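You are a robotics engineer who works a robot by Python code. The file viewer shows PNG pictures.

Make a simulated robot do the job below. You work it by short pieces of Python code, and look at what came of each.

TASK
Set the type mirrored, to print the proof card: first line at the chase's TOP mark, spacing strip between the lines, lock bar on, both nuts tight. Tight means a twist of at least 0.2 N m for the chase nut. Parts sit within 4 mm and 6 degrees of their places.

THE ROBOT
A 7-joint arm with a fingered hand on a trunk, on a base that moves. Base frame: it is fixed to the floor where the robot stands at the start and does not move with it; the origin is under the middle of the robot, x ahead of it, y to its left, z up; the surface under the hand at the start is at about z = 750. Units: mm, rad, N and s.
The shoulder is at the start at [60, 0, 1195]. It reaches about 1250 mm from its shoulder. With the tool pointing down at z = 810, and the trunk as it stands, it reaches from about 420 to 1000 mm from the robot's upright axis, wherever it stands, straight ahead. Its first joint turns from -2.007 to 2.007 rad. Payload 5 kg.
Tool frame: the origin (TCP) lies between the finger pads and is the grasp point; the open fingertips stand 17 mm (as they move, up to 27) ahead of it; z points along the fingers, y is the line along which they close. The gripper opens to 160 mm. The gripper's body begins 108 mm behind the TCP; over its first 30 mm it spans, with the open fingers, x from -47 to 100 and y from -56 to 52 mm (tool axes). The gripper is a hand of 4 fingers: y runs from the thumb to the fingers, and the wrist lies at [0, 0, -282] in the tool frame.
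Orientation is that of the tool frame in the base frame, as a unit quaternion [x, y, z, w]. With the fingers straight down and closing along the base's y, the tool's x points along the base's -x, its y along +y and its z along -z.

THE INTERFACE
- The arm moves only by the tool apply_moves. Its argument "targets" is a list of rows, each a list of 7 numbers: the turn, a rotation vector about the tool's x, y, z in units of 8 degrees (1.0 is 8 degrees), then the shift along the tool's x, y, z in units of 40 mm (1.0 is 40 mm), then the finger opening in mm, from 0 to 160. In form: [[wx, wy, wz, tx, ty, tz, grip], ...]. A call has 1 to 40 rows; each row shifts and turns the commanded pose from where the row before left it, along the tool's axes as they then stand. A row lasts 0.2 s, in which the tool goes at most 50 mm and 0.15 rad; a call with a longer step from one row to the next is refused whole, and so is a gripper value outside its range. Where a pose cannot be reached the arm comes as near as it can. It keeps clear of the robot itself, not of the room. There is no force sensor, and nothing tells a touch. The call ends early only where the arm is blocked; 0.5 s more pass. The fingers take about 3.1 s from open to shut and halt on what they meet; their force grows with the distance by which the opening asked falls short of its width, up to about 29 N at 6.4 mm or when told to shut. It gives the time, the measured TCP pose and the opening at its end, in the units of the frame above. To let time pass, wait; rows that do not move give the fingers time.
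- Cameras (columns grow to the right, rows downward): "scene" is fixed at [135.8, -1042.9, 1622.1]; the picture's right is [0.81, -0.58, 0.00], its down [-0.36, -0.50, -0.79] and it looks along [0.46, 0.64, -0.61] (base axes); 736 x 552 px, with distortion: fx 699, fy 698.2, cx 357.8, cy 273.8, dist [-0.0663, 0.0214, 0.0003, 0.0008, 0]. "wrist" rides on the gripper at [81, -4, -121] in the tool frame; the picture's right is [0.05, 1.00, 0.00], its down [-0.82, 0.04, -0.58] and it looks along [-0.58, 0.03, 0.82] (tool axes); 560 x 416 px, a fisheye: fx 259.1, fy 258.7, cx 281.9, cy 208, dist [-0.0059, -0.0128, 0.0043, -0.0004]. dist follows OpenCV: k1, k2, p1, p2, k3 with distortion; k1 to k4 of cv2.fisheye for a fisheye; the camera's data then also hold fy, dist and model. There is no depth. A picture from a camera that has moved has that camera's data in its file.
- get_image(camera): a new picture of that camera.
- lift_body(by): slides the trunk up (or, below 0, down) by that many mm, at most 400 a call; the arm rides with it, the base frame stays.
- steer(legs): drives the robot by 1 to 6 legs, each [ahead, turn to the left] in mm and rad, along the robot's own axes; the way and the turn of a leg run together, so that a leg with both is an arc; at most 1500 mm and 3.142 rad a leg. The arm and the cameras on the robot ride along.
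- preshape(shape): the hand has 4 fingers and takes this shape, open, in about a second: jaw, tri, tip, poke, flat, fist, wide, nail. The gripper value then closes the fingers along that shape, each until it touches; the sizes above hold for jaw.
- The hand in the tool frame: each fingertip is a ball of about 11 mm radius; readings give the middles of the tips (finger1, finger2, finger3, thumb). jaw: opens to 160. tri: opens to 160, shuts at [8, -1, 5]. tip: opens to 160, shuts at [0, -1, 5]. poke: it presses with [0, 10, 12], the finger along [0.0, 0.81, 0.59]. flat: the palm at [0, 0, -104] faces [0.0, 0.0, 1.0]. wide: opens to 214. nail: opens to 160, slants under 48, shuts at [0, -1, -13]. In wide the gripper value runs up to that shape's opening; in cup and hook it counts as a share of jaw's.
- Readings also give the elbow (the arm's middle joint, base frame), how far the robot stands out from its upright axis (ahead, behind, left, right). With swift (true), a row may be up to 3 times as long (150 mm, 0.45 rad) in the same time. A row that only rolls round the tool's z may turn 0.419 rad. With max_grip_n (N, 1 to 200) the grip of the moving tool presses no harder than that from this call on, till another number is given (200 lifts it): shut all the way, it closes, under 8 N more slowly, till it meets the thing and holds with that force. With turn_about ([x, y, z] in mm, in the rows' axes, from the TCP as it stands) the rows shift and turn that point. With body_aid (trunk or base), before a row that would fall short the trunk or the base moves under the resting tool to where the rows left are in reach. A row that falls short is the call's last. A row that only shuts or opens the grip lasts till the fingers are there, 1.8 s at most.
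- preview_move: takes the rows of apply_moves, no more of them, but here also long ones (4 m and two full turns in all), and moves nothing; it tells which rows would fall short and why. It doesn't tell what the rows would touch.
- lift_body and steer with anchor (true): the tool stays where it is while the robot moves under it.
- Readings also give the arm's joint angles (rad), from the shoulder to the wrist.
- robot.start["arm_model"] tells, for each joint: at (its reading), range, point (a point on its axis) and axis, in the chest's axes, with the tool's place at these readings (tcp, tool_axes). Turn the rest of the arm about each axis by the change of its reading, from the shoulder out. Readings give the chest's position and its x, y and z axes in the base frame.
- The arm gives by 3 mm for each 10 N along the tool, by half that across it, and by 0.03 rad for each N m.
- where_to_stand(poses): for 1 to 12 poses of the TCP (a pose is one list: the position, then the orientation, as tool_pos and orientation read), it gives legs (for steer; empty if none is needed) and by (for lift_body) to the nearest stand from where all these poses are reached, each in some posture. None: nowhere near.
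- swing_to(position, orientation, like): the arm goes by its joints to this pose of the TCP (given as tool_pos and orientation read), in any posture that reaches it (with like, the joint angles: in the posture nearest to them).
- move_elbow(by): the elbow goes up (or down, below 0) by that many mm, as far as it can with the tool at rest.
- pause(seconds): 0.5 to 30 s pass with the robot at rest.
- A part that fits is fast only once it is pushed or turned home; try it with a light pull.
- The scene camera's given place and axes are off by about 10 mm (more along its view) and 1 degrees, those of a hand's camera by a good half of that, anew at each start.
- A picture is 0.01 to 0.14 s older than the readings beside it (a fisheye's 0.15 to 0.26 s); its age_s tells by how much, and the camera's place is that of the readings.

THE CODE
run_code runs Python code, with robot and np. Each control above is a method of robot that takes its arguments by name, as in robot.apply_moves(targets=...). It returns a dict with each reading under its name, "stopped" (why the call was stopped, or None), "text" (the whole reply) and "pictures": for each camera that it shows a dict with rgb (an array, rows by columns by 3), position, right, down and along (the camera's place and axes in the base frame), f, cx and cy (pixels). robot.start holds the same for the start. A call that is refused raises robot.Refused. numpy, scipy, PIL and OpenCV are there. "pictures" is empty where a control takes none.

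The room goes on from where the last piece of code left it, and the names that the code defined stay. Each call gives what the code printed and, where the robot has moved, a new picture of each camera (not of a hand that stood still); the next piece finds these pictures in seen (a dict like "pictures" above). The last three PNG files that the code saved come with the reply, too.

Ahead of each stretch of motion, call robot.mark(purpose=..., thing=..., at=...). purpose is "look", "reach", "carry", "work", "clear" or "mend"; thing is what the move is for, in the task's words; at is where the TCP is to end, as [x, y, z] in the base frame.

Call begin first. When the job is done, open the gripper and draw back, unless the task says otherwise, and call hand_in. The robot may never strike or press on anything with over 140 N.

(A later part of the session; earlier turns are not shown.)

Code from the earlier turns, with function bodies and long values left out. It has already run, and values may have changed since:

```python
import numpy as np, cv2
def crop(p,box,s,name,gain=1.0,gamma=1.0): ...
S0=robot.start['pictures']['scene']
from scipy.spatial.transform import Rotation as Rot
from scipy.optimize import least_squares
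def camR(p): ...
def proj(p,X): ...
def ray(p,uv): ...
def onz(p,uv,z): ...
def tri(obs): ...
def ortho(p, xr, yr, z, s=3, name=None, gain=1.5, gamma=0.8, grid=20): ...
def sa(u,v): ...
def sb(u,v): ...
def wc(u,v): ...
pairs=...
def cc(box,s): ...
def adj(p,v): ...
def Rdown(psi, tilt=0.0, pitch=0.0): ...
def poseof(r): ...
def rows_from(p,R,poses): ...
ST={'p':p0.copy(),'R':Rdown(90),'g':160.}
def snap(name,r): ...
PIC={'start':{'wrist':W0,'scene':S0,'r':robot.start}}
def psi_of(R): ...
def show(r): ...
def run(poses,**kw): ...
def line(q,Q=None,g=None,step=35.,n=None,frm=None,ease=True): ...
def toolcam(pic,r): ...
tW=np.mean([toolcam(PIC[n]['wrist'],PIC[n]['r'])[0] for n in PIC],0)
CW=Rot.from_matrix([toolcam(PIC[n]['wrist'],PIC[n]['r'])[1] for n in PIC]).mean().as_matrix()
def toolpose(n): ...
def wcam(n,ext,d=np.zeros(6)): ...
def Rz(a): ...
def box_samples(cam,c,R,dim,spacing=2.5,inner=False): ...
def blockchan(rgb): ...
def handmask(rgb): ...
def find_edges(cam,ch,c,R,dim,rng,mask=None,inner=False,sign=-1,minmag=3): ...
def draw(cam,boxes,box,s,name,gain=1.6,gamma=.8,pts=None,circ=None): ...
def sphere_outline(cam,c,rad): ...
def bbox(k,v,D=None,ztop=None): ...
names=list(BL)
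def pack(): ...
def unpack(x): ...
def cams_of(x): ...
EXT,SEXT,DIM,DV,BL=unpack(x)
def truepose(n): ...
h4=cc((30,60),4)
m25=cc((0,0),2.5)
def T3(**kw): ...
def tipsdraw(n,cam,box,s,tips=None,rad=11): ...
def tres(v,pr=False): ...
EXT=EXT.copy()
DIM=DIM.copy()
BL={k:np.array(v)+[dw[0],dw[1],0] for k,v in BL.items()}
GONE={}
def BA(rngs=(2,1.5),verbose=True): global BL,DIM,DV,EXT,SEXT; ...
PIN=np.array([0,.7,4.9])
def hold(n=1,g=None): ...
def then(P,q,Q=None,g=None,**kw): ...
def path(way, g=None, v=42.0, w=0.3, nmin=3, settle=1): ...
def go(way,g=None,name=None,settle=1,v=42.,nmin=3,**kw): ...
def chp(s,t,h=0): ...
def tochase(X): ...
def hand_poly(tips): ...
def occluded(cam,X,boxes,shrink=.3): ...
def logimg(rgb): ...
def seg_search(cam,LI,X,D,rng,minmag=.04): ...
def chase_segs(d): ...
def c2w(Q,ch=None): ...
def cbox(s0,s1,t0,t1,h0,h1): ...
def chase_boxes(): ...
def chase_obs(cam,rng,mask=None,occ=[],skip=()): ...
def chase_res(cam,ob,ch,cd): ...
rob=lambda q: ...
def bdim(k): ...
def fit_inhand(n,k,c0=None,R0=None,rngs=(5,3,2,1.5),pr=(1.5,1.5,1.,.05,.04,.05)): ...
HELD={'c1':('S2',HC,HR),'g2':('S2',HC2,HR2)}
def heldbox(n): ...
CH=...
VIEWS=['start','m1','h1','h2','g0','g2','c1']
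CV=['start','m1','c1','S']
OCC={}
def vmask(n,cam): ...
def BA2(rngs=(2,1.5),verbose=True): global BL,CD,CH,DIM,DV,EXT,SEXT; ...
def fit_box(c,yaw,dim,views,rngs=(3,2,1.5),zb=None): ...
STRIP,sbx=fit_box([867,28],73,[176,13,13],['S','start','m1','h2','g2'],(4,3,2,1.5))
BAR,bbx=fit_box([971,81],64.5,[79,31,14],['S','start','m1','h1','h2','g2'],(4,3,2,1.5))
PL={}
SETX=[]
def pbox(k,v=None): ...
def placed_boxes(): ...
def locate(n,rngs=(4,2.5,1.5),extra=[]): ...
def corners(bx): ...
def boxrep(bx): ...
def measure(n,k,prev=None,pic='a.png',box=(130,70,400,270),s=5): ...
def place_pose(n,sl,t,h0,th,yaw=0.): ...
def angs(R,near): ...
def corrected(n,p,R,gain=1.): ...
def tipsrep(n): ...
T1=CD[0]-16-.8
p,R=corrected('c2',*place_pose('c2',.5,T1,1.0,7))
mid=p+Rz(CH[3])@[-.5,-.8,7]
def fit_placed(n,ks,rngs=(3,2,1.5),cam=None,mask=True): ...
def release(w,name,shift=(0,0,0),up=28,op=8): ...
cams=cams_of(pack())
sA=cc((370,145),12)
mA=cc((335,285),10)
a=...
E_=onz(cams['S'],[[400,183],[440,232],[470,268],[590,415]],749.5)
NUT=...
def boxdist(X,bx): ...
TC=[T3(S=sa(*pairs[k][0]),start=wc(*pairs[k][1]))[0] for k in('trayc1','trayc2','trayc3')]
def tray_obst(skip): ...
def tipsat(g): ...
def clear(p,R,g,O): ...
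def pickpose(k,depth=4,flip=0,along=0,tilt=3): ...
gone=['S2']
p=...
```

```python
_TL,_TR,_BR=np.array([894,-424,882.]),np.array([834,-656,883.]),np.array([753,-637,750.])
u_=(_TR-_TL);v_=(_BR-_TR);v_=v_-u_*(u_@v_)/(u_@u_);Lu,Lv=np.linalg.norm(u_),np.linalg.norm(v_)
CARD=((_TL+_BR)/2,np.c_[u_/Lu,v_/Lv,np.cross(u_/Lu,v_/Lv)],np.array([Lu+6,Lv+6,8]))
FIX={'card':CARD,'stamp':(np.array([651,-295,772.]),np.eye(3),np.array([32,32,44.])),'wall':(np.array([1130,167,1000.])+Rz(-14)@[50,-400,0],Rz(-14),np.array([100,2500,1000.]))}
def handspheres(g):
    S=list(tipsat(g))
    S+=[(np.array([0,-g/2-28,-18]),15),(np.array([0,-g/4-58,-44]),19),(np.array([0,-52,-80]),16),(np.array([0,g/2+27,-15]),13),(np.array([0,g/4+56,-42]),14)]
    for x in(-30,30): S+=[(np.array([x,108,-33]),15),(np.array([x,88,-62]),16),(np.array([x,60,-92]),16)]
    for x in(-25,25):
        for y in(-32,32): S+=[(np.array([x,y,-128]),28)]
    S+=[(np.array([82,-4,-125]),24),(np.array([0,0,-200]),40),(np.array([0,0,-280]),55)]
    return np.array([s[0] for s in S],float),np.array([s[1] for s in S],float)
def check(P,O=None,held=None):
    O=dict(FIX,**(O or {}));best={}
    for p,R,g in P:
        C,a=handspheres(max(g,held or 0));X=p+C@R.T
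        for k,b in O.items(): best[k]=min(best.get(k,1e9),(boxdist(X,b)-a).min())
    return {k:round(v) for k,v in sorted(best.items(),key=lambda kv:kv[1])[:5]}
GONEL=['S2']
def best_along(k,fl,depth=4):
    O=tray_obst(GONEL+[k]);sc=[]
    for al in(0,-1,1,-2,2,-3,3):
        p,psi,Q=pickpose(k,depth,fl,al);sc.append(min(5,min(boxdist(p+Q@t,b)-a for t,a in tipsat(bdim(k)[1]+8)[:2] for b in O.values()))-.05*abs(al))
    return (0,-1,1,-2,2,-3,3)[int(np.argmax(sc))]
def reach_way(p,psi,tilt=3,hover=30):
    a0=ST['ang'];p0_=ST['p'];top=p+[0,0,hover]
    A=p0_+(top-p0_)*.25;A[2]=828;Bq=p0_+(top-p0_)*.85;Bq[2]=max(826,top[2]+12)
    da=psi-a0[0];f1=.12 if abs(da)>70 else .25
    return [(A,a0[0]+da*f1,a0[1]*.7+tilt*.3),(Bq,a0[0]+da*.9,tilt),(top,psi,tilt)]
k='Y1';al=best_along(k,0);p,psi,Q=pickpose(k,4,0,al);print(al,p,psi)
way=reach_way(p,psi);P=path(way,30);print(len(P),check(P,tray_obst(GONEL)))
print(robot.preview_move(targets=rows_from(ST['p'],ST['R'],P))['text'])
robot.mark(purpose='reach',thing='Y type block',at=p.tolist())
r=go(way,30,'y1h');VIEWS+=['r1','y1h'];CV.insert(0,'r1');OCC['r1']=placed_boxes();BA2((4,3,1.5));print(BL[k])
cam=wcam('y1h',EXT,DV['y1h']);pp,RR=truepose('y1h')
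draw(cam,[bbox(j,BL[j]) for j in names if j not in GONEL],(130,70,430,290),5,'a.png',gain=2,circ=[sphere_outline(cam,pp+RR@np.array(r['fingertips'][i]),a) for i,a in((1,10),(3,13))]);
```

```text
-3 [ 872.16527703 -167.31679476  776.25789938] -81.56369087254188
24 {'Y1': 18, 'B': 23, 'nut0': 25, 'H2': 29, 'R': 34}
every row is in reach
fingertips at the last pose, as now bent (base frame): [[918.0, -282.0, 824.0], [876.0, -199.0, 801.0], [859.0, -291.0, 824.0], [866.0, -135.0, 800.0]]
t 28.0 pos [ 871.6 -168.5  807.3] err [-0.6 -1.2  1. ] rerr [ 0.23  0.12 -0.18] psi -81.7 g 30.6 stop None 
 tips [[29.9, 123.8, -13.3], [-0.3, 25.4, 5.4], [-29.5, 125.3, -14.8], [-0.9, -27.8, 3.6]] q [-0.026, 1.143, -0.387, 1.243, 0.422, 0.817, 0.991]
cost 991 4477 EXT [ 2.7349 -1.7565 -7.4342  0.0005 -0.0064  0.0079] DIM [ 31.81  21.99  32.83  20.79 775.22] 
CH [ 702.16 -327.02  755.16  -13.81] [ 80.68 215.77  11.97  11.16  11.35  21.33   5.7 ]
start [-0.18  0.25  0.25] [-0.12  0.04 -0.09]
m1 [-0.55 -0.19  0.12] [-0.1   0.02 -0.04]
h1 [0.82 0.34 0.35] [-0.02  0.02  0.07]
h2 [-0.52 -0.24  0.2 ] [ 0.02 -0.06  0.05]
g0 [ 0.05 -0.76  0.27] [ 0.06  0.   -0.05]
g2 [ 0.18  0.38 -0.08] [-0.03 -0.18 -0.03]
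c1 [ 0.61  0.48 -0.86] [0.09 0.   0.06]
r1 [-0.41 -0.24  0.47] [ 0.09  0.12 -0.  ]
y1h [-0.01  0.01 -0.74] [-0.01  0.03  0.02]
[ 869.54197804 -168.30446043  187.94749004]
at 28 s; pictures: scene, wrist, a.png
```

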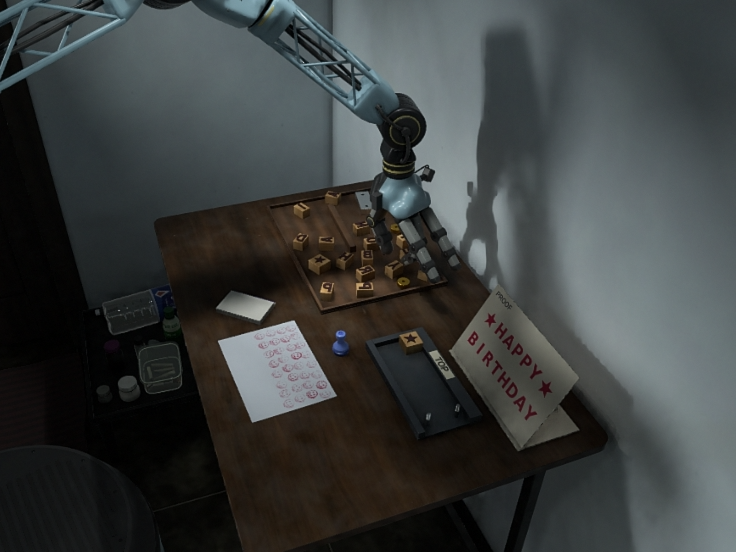

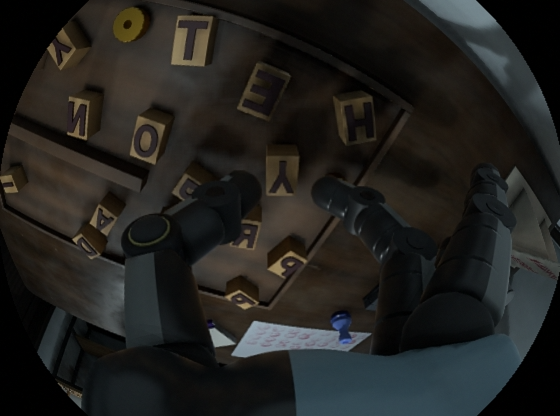

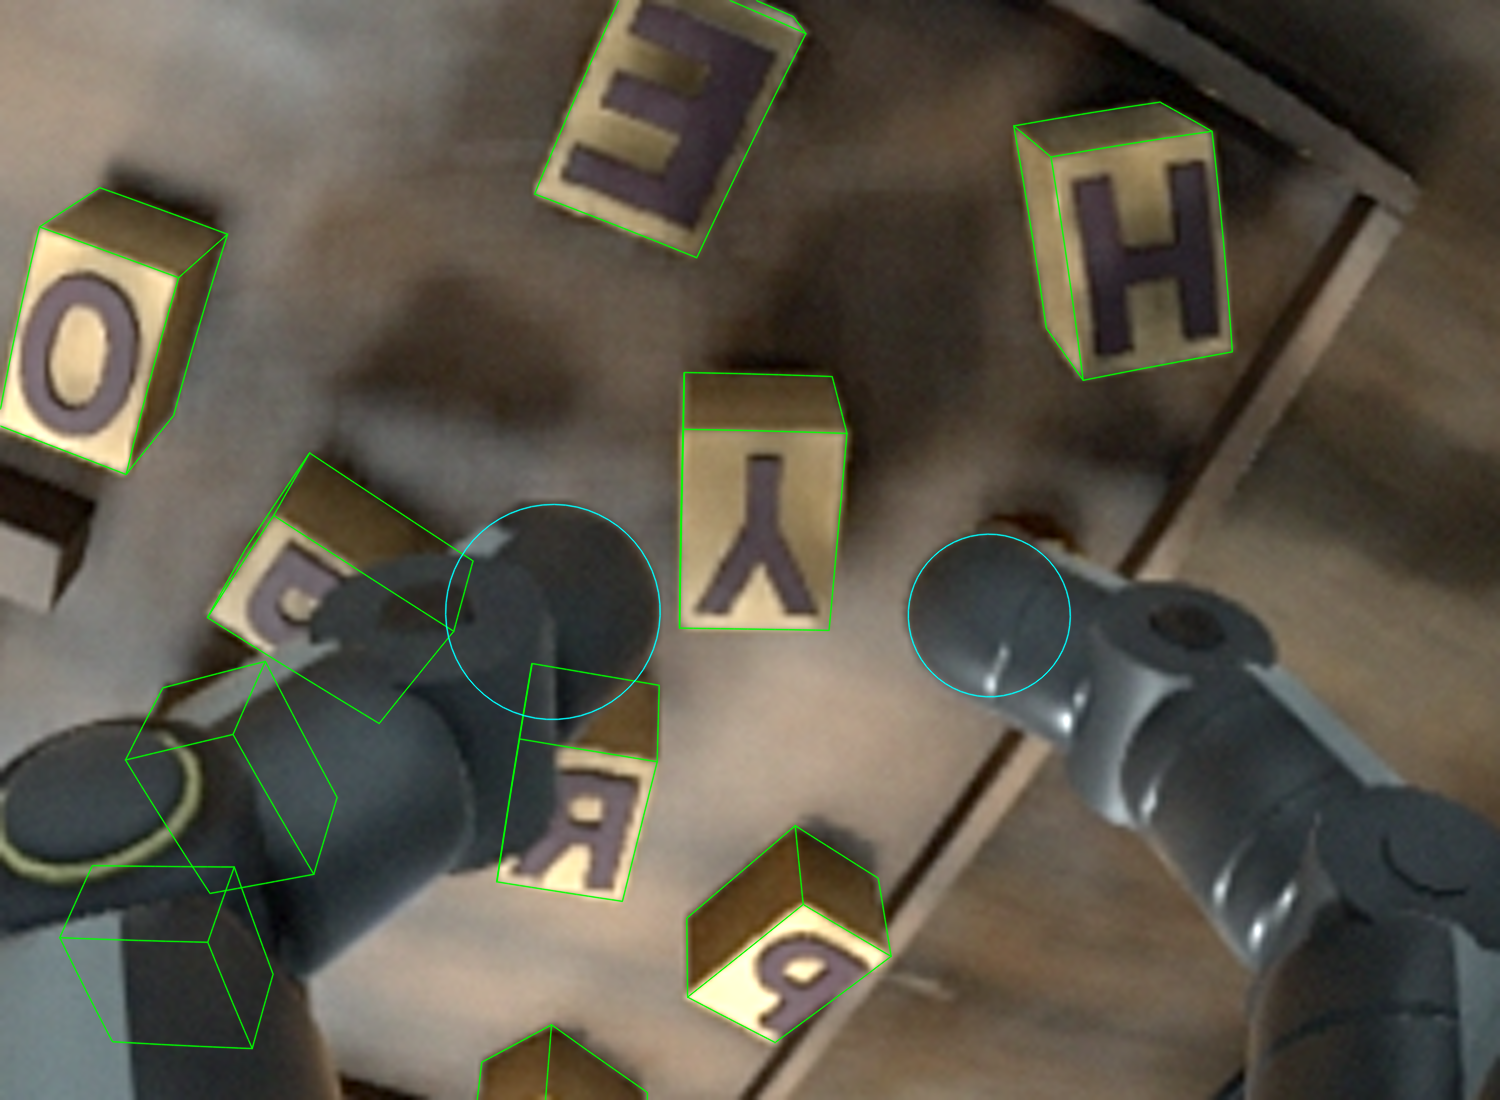

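```python
def tipdepth(n):
    k,c,Rb=HELD[n];tp=PIC[n]['r']['fingertips'];return [np.round(Rb.T@(np.array(tp[i])-c)-[0,0,10.5],1).tolist() for i in(1,3)]
def nominal_inhand(along=0,depth=4,tilt=3):
    R0=Rdown(90,tilt).T;return PIN+R0@[-along,0,depth-10.5],R0
def grab(k,gcmd,force=5,up=26):
    P=hold(1,gcmd)
    return run(P,max_grip_n=force)
def carry_way(pf,af,lift=24):
    a0=ST['ang'];p0_=ST['p'];A=p0_+[0,0,lift];A2_=p0_+(pf-p0_)*.15;A2_[2]=826
    Bq=p0_+(pf-p0_)*.8;Bq[2]=830;Cq=pf+[0,0,12];da=af[0]-a0[0]
    f=(.2,.93) if abs(da)>70 else(.15,.8)
    return [(A,*a0),(A2_,a0[0]+da*f[0],a0[1]+2),(Bq,a0[0]+da*f[1],af[1]*.85,af[2]*.85),(Cq,*af),(pf,*af)]
def hoverpose(k,sl,t,h0,th,along=0,depth=4,near=(76,18,0)):
    HELD['nom']=(k,*nominal_inhand(along,depth));p,R=place_pose('nom',sl,t,h0,th);return p,angs(R,near)
k='Y1';al=-1.5;p,psi,Q=pickpose(k,4,0,al);p,Q=corrected('y1h',p,Q,.7)
r=go([(p,psi,3)],30,'y1g',v=12)
r=grab(k,18);show(r);GONEL.append(k);GONE[k]=len(VIEWS)
pf,af=hoverpose(k,36.7+3,T1-1,14,15,al)
way=carry_way(pf,af);P=path(way);print(len(P),check(P[3:],dict(tray_obst(GONEL),S2=pbox('S2')),22))
robot.mark(purpose='carry',thing='Y type block',at=(pf-[0,0,8]).tolist())
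r=go(way,None,'y1c');HELD['nom']=(k,*nominal_inhand(al))
c_,R_,v=fit_inhand('y1c',k,*HELD['nom'][1:]);HELD['y1c']=(k,c_,R_);print(v[:3].round(1),np.degrees(v[3:]).round(1))
measure('y1c',k,'y1c');print(tipsrep('y1c'),tipdepth('y1c'))
```

```text
t 29.5 pos [ 869.1 -165.9  775.1] err [-0.3  0.2 -0.5] rerr [ 0.24 -0.01 -0.03] psi -82.1 g 30.6 stop None 
 tips [[29.9, 123.8, -13.3], [-0.3, 25.4, 5.4], [-29.5, 125.3, -14.8], [-0.9, -27.8, 3.6]] q [-0.023, 1.183, -0.377, 1.237, 0.431, 0.785, 0.995]
t 30.6 pos [ 869.  -165.8  775.4] err [-0.4  0.3 -0.2] rerr [ 0.24 -0.01 -0.03] psi -82.1 g 20.5 stop None 
 tips [[29.6, 122.1, -11.7], [0.3, 19.1, 6.2], [-30.3, 120.8, -12.8], [0.0, -22.7, 4.3]] q [-0.023, 1.183, -0.377, 1.237, 0.431, 0.784, 0.995]
26 {'S2': 8, 'R': 34, 'nut0': 39, 'P1': 41, 'B': 42}
t 36.1 pos [ 747.1 -397.4  791.2] err [-1.2 -0.5 -1.6] rerr [ 0.21  0.07 -0.02] psi 76.1 g 20.1 stop None 
 tips [[29.7, 99.9, 1.3], [0.3, 19.1, 6.2], [-29.8, 99.5, 2.2], [0.0, -22.7, 4.3]] q [0.927, 1.227, 0.555, 1.229, -0.297, 0.915, -1.808]
[ 0.3 -1.  -0.6] [-0.2  0.5 -0.3]
y1c inhand [-1.2 -0.7 10.7] [-0.2  0.1  0.1] DV [ 0.8 -1.7 -0.3] [-0.06  0.03 -0.11] 208 true-cmd [-0.8 -1.8 -1.1]
   centre [56.  62.2 26.2] yaw 0.4 pitch 0.8 roll 15.5 | s 42.6..63.9 t 46.1..77.9 low 12.9
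[[-36.6, 31.5, 66.5], [38.6, 60.8, 36.6], [-36.5, 91.0, 65.2], [79.0, 61.0, 25.4]] [[-1.4, 19.6, -5.1], [-1.3, -22.3, -5.1]]
at 36 s; pictures: scene, wrist, a.png
```

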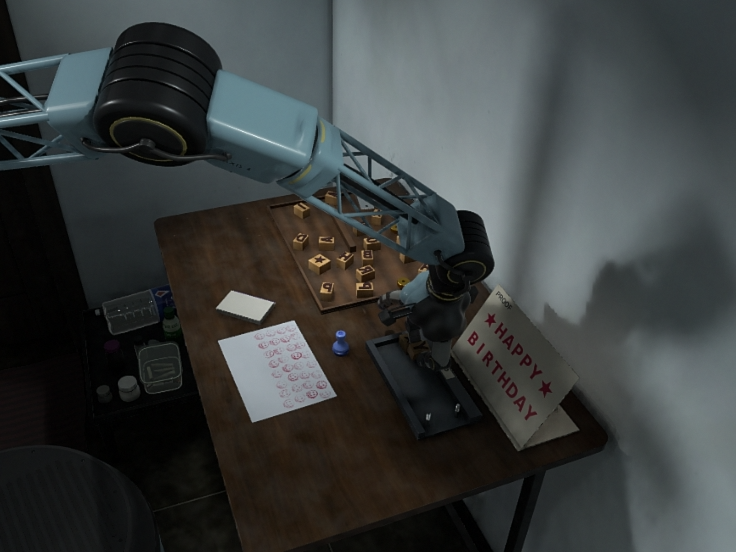

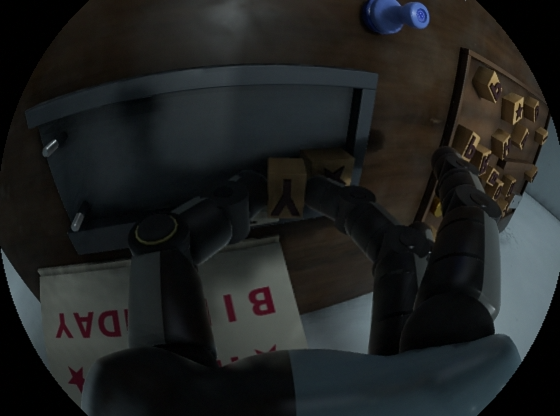

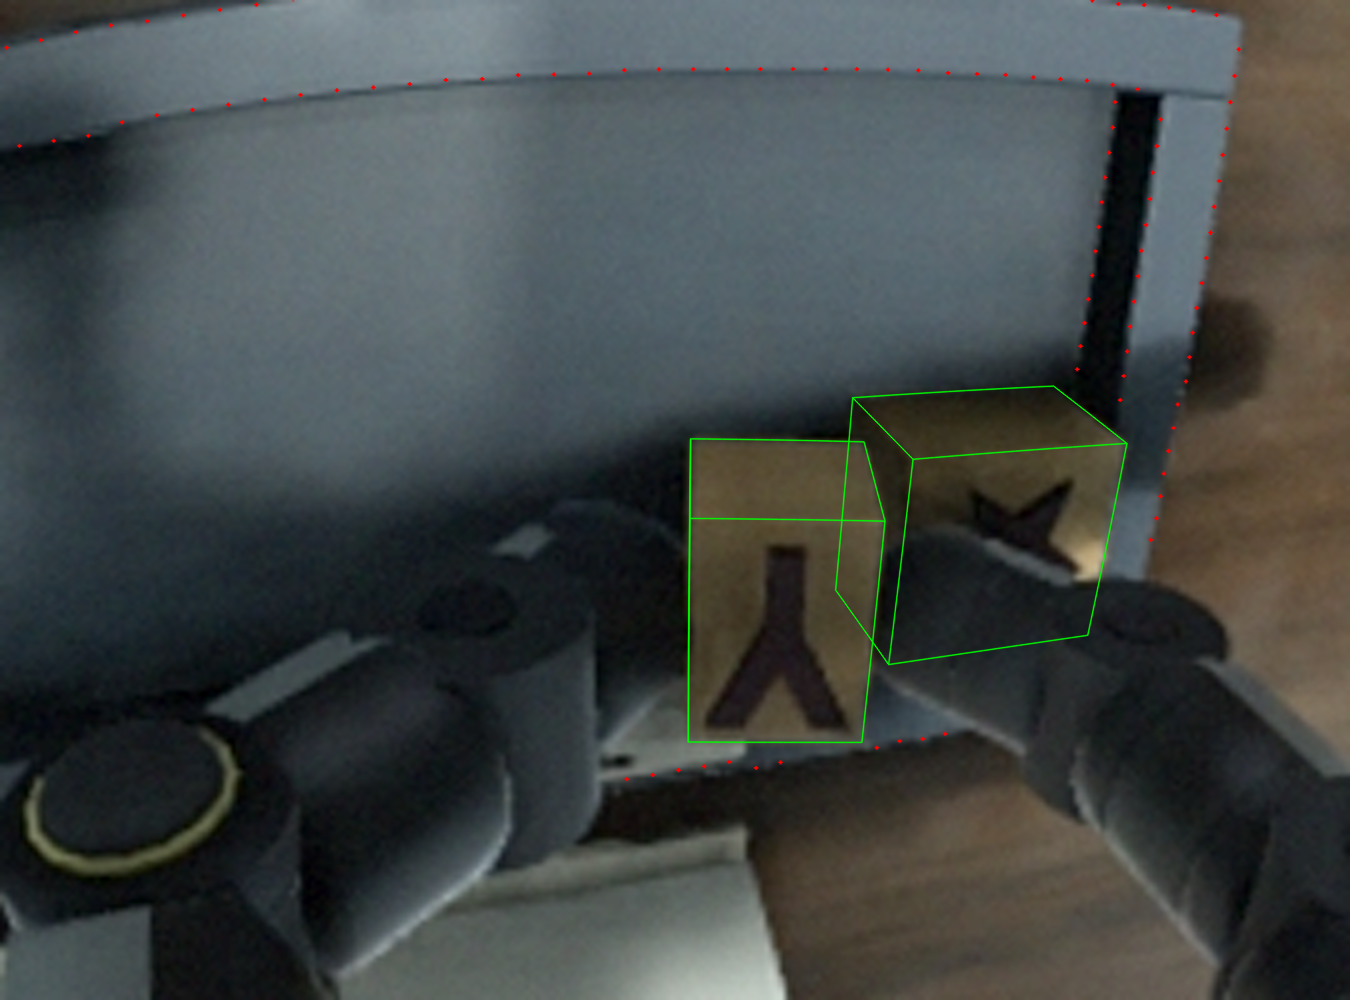

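```python
def h0_for(n,th,top=21.,margin=.8):
    k=HELD[n][0];d=bdim(k);dep=-tipdepth(n)[0][2];a=np.radians(th)
    return top+10+margin-(d[1]*np.sin(a)+(21-dep)*np.cos(a)+9*np.sin(a))
def lower_in(n,sl,t,th,name,h0=None,pre=3.5):
    h0=h0_for(n,th) if h0 is None else h0
    p,R=corrected(n,*place_pose(n,sl,t,h0,th));a=angs(R,ST['ang']);print('h0',round(h0,1),a.round(1))
    mid=p+Rz(CH[3])@[-.2,-pre,.8]
    r=go([(mid,*a),(p,*a)],name=name,v=7);measure(name,HELD[n][0],n);print(tipsrep(name));return r
PL['S2']=np.array([16.8,64.4,0])
r=lower_in('y1c',32.8,64.0,15,'y1d')
```

```text
h0 8.5 [75.8 17.5  0.8]
t 37.5 pos [ 750.2 -390.6  791.6] err [-2.1 -3.1  3.5] rerr [ 0.06  0.31 -0.19] psi 75.8 g 21.0 stop None 
 tips [[29.7, 99.9, 1.3], [-0.6, 16.8, 4.9], [-29.8, 99.5, 2.2], [0.0, -22.7, 4.3]] q [0.918, 1.215, 0.548, 1.253, -0.3, 0.88, -1.789]
y1d inhand [-1.  -1.4 10.2] [-3.7 -0.7 -0.2] DV [ 0.2 -1.1 -0.2] [-0.08  0.01 -0.15] 200 true-cmd [-1.7 -5.   3.2]
   centre [50.3 63.8 26.1] yaw -0.3 pitch -0.8 roll 18.5 | s 36.5..57.4 t 48.0..79.8 low 12.4
[[-44.0, 33.7, 64.5], [34.5, 63.5, 36.5], [-43.3, 93.2, 64.1], [72.4, 62.5, 25.3]]
at 38 s; pictures: scene, wrist, a.png
```

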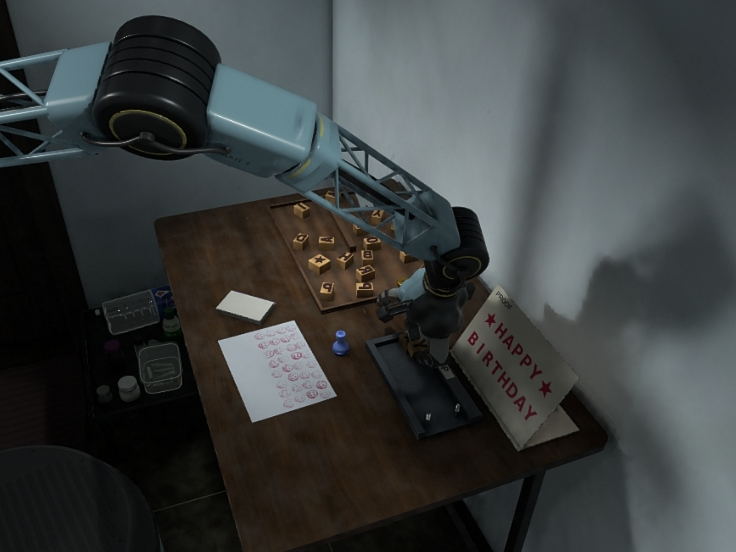

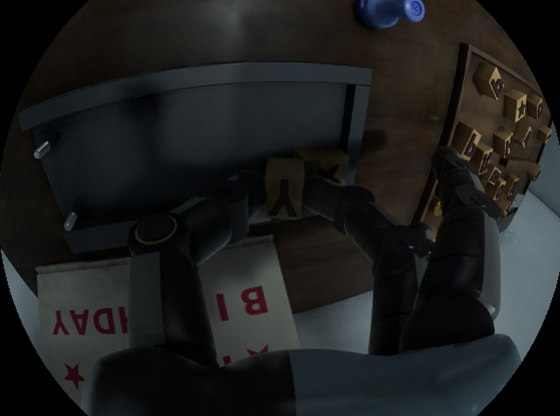

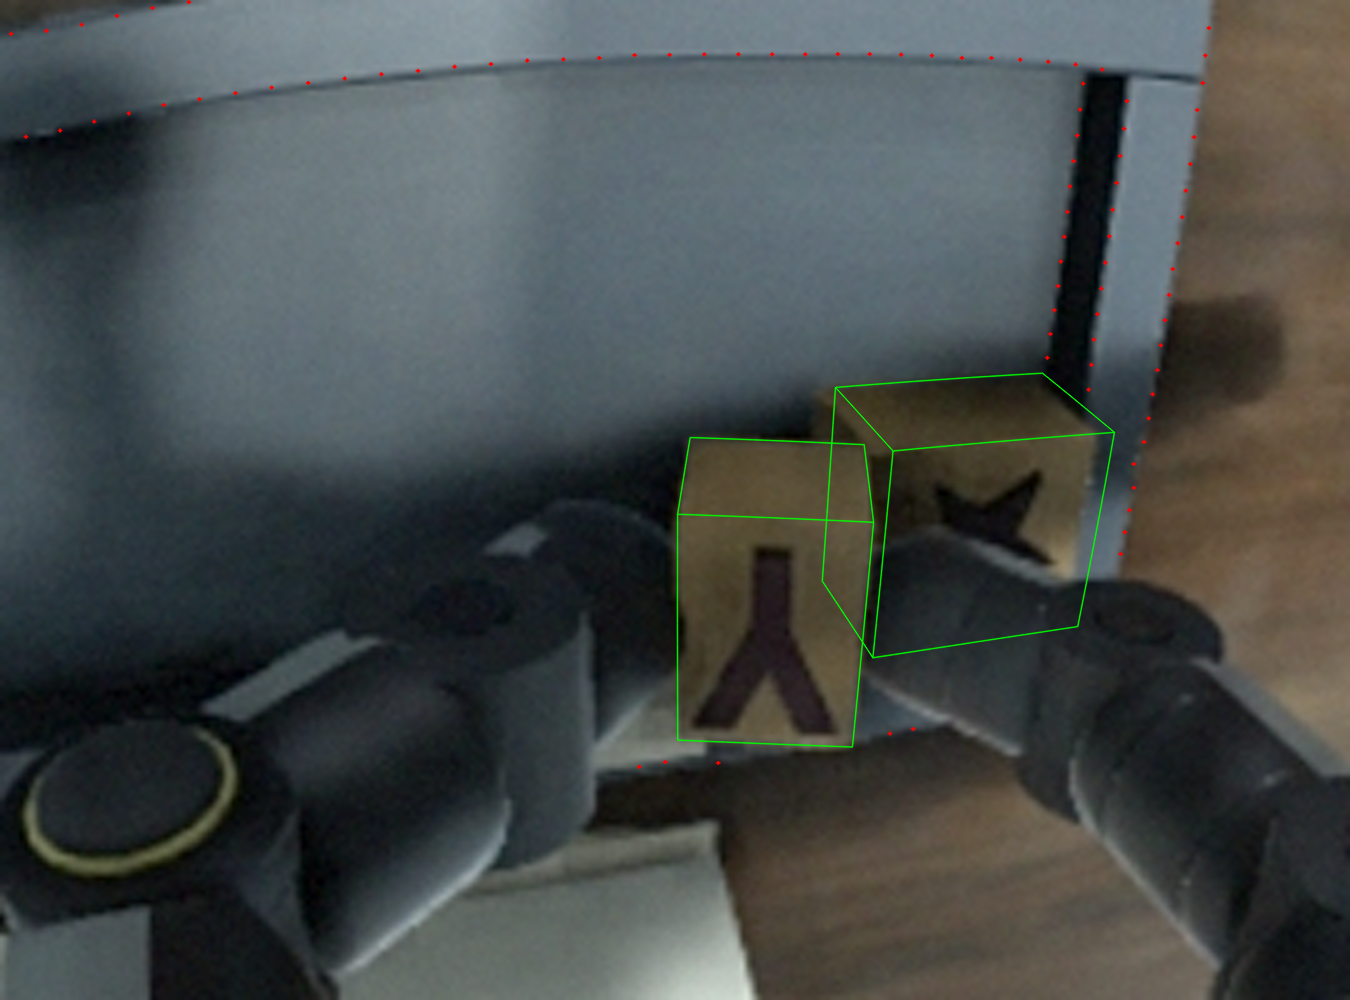

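```python
def tcam(n):
    q=dict(PIC[n]['wrist']);C=Rot.from_rotvec(EXT[3:]).as_matrix()@CW;q['position']=tW+EXT[:3];q['right'],q['down'],q['along']=C.T;return q
def onx(cam,uv,x):
    d=ray(cam,uv);o_=cam['position'];return o_+d*((x-o_[0])/d[:,0])[:,None]
c5=cc((130,70),5);tc=tcam('y1c')
for nm,a,b_ in(('thumb knuckle',(593,615),(598,800)),('finger knuckle',(1052,615),(1028,775))):
    for L in(10,12,14,16,18): print(nm,L,onx(tc,c5(*a),L).round(1),onx(tc,c5(*b_),-L).round(1))
for L in(12,14,16): print(L,'thumb disc',onx(tc,c5(468,610),L).round(1),'finger disc',onx(tc,c5(1140,626),L).round(1))
crop(PIC['y1d']['wrist'],(250,130,400,250),9,'a.png',4,.8)
crop(PIC['y1d']['scene'],(375,290,475,390),11,'b.png',3.5,.7)
crop(PIC['y1h']['scene'],(355,190,475,300),10,'c.png',3,.7)
```

```text
thumb knuckle 10 [[ 10.  -20.6 -14. ]] [[-10.  -20.1 -20.3]]
thumb knuckle 12 [[ 12.  -20.2 -17.2]] [[-12.  -20.4 -18. ]]
thumb knuckle 14 [[ 14.  -19.8 -20.3]] [[-14.  -20.7 -15.7]]
thumb knuckle 16 [[ 16.  -19.4 -23.5]] [[-16.  -21.  -13.3]]
thumb knuckle 18 [[ 18.  -19.  -26.6]] [[-18.  -21.3 -11. ]]
finger knuckle 10 [[ 10.   28.6 -10.6]] [[-10.   28.7 -13.6]]
finger knuckle 12 [[ 12.   27.7 -13.8]] [[-12.   29.5 -11.2]]
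finger knuckle 14 [[ 14.   26.7 -17.1]] [[-14.   30.2  -8.7]]
finger knuckle 16 [[ 16.   25.8 -20.3]] [[-16.   31.   -6.2]]
finger knuckle 18 [[ 18.   24.8 -23.5]] [[-18.   31.7  -3.8]]
12 thumb disc [[ 12.  -33.2 -16.9]] finger disc [[ 12.   37.2 -15.2]]
14 thumb disc [[ 14.  -32.5 -20. ]] finger disc [[ 14.   36.  -18.4]]
16 thumb disc [[ 16.  -31.7 -23.2]] finger disc [[ 16.   34.8 -21.6]]
at 38 s; pictures: a.png, b.png, c.png
```

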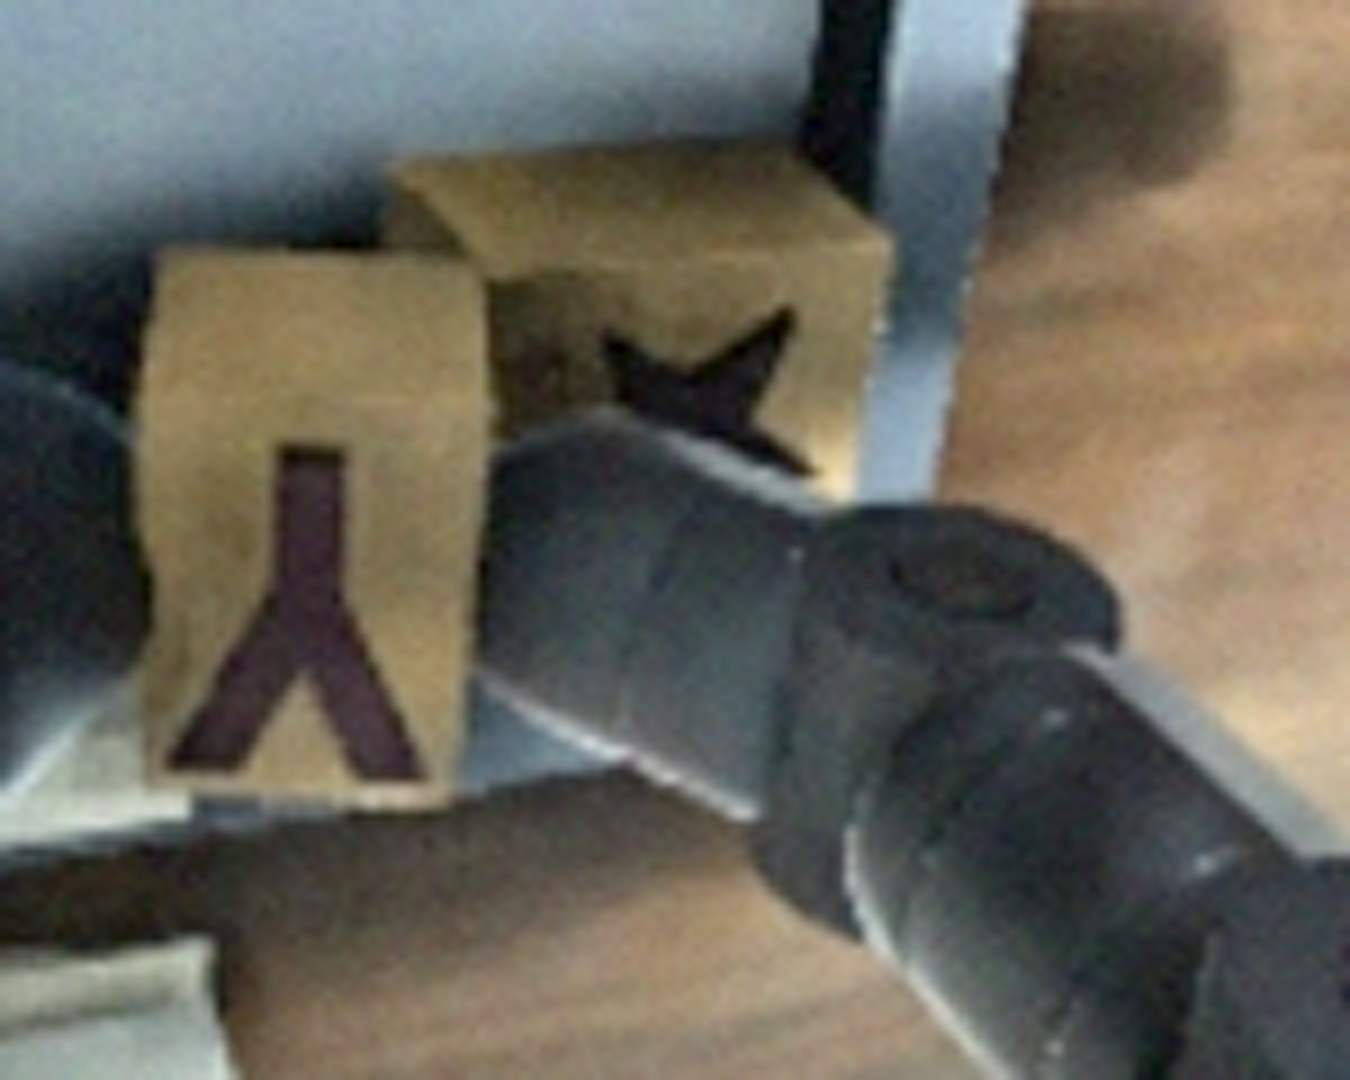

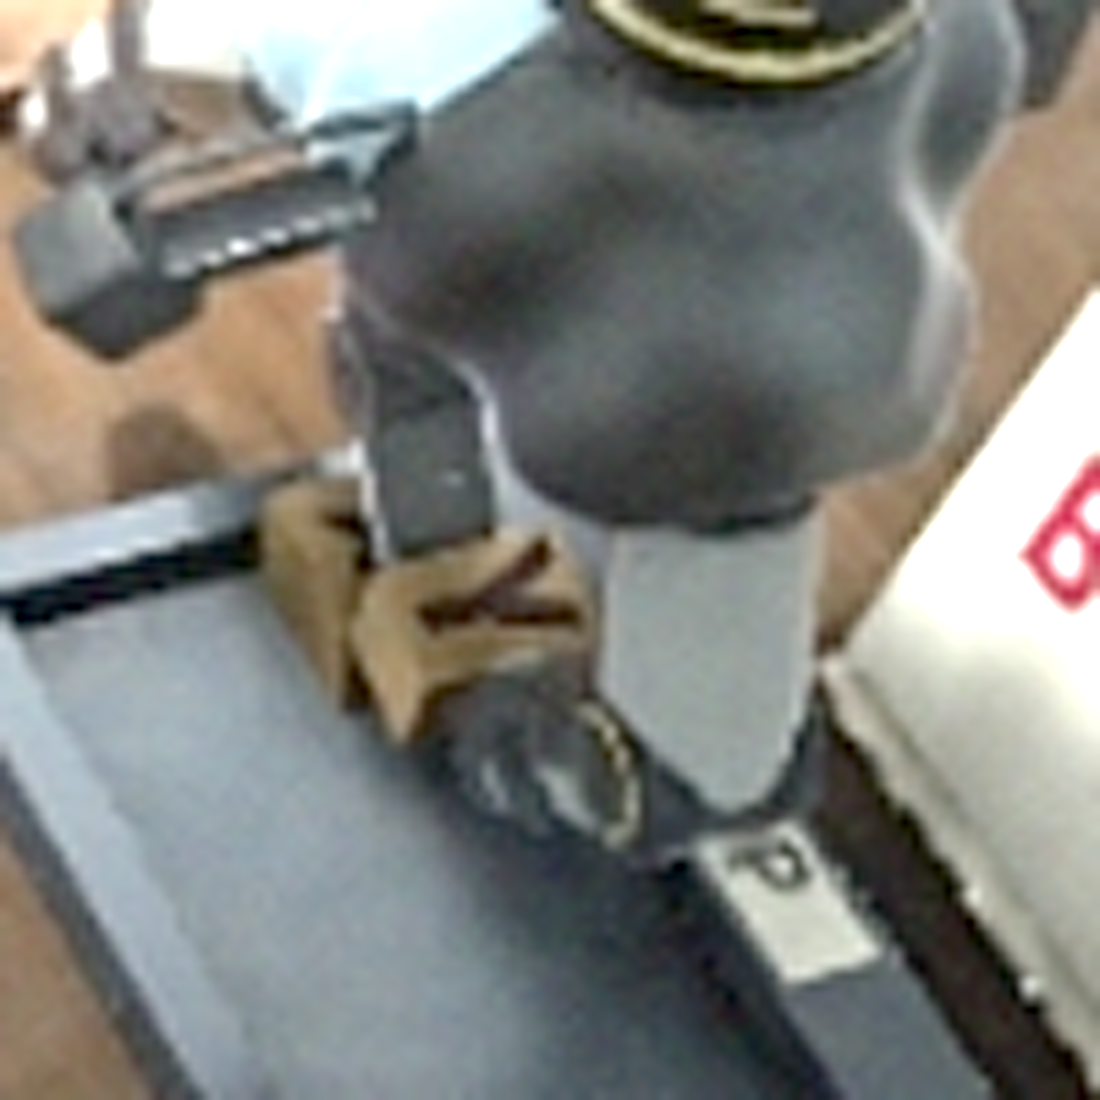

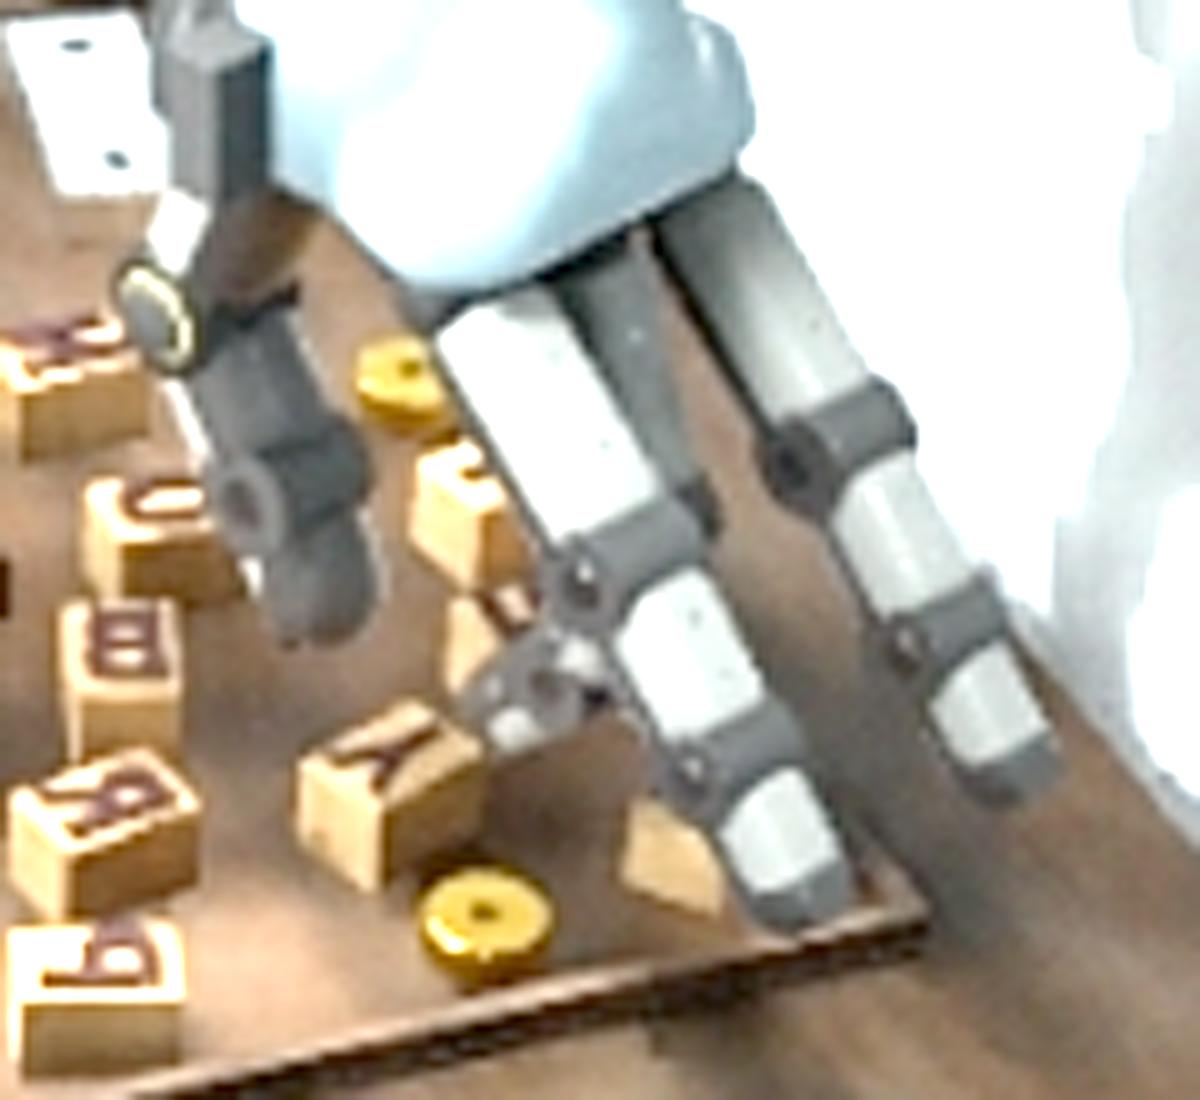

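```python
PL['S2']=np.array([20.2,64.4,-.5])
robot.mark(purpose='mend',thing='Y type block',at=chp(60,63,28).tolist())
off=np.array([1.,1.5,.3])
way=[]
for sl,t,h0,th in((40,62.8,13.5,16),(43.5,62.5,12.5,22),(43.7,62.8,8.5,25)):
    p,R=place_pose('y1c',sl,t,h0,th);way.append((p+off,*angs(R,ST['ang'])))
print(check(path(way,v=8),{},22))
r=go(way,name='y1e',v=8,settle=2)
c_,R_,v=fit_inhand('y1e','Y1',*HELD['y1c'][1:]);HELD['y1e']=('Y1',c_,R_);print(v[:3].round(1),np.degrees(v[3:]).round(1))
measure('y1e','Y1','y1e');print(tipsrep('y1e'),tipdepth('y1e'))
```

```text
{'card': 51, 'stamp': 81, 'wall': 181}
t 39.6 pos [ 747.  -402.   786.1] err [-1.  -1.2 -1.7] rerr [ 0.1   0.01 -0.03] psi 75.9 g 19.1 stop None 
 tips [[30.2, 113.8, -6.1], [0.5, 19.2, 6.3], [-30.6, 115.4, -6.9], [0.0, -22.7, 4.3]] q [1.002, 1.312, 0.639, 1.143, -0.225, 1.005, -1.915]
[ 0.8 -0.2 -0.7] [ 0.4  1.1 -0. ]
y1e inhand [-0.3 -0.9  9.9] [-0. -0. -0.] DV [ 0.8 -2.4 -1. ] [-0.02  0.07 -0.08] 202 true-cmd [-1.3 -3.4 -1. ]
   centre [60.5 62.1 22.5] yaw 0.5 pitch 0.9 roll 24.5 | s 46.1..66.2 t 46.0..77.8 low 8.2
[[-34.1, 31.9, 89.5], [44.3, 61.4, 35.0], [-34.6, 92.7, 91.4], [82.4, 61.7, 17.4]] [[-0.8, 19.9, -5.9], [-0.5, -22.0, -6.1]]
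at 40 s; pictures: scene, wrist, a.png
```

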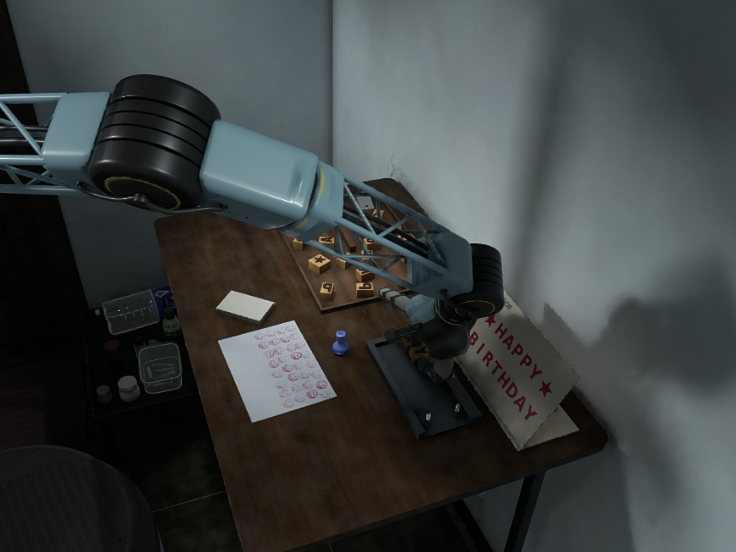

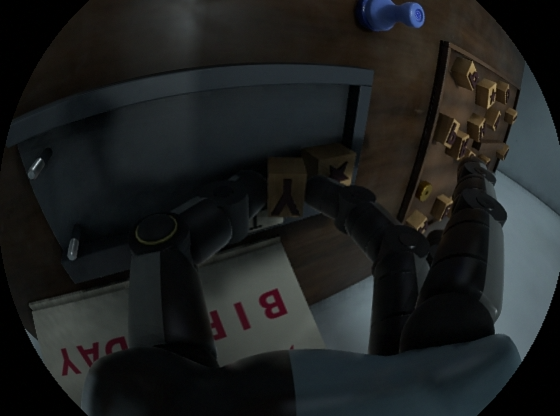

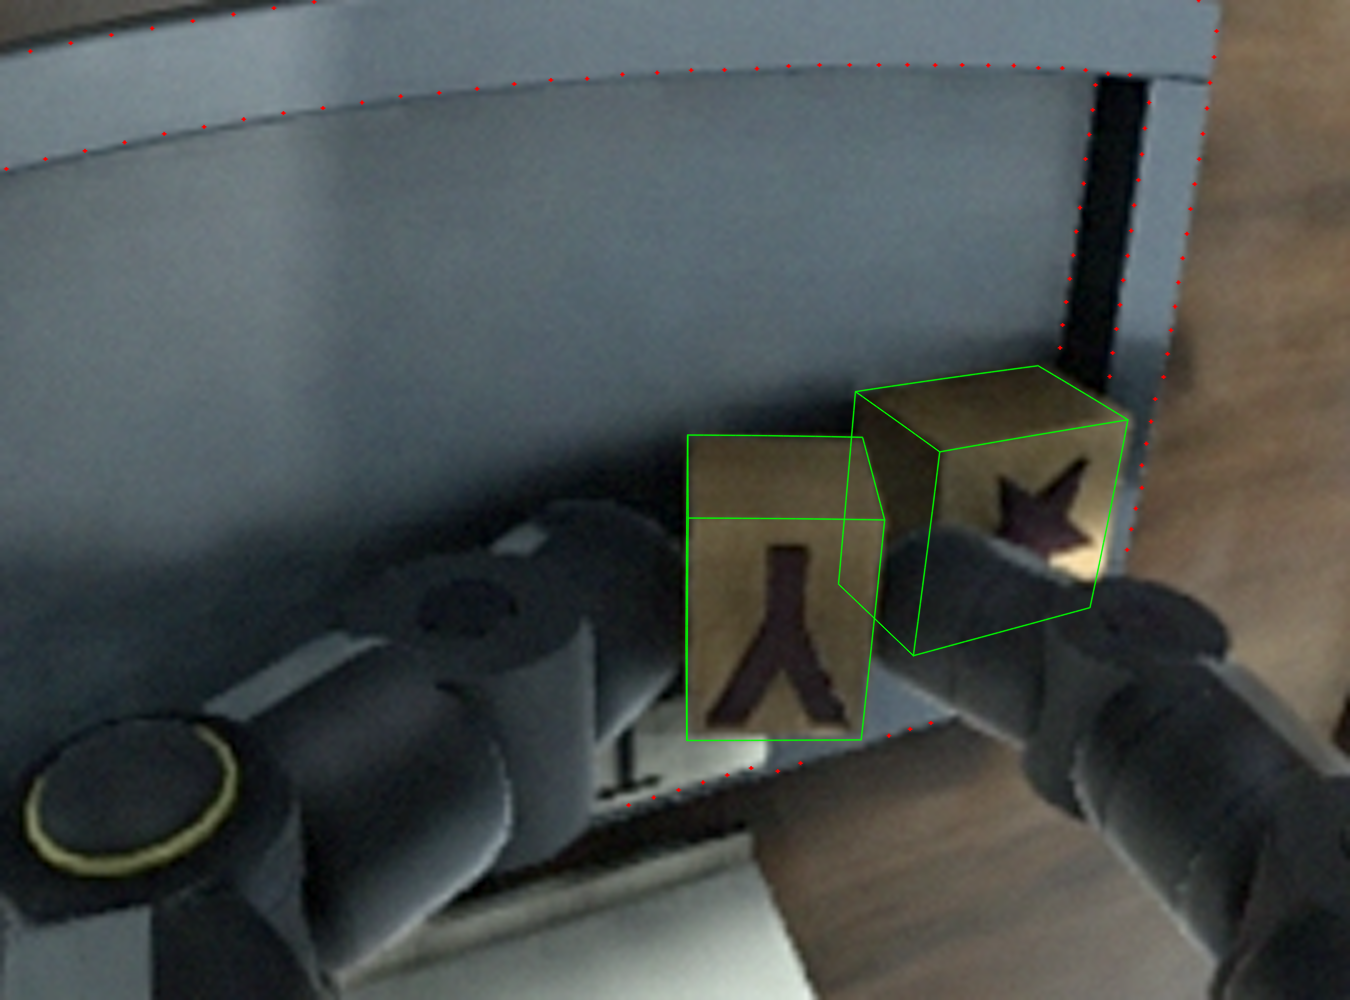

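```python
def dch(ds=0,dt=0,dh=0): return Rz(CH[3])@np.array([dt,-ds,dh])
p1=ST['p']+dch(-1.5,1.7,-1.8);p2=p1+dch(0,0,2.5)
P=line(p1,n=2);P+=[(p1+dch(0,0,.8),ST['R'],27),(p2,ST['R'],32),(p2,ST['R'],32),(p2,ST['R'],32)]
r=run(P);show(r);snap('y1f',r)
PL['Y1']=np.array([58,63.8,0]);locate('y1f');fit_placed('y1f',['Y1','S2'],(4,3,2,1.5));print(tipsrep('y1f'),DV['y1f'][:3].round(1),(truepose('y1f')[0]-ST['p']).round(1))
cam=wcam('y1f',EXT,DV['y1f']);pp,RR=truepose('y1f')
draw(cam,placed_boxes(),(180,90,400,250),6,'a.png',gain=3,circ=[sphere_outline(cam,pp+RR@np.array(r['fingertips'][i]),a) for i,a in((1,10),(3,13))]);
```

```text
t 41.8 pos [ 748.7 -400.8  787.4] err [-1.3 -1.1 -1.1] rerr [ 0.1   0.01 -0.03] psi 75.9 g 34.6 stop None 
 tips [[29.7, 123.2, -12.8], [-0.5, 27.1, 6.9], [-30.0, 124.1, -14.1], [0.1, -30.0, 3.5]] q [0.998, 1.311, 0.639, 1.141, -0.223, 1.007, -1.911]
Y1 [59.2 64.1  0.1] 8 s 48.3..70.2
S2 [16.8 67.8 -0.9] 9 s 0.4..33.3
[[-42.3, 34.4, 100.8], [34.3, 64.2, 39.3], [-41.9, 94.0, 102.8], [86.5, 63.3, 16.1]] [ 0.3 -2.4 -0.1] [-0.9 -2.2 -0.4]
at 42 s; pictures: scene, wrist, a.png
```

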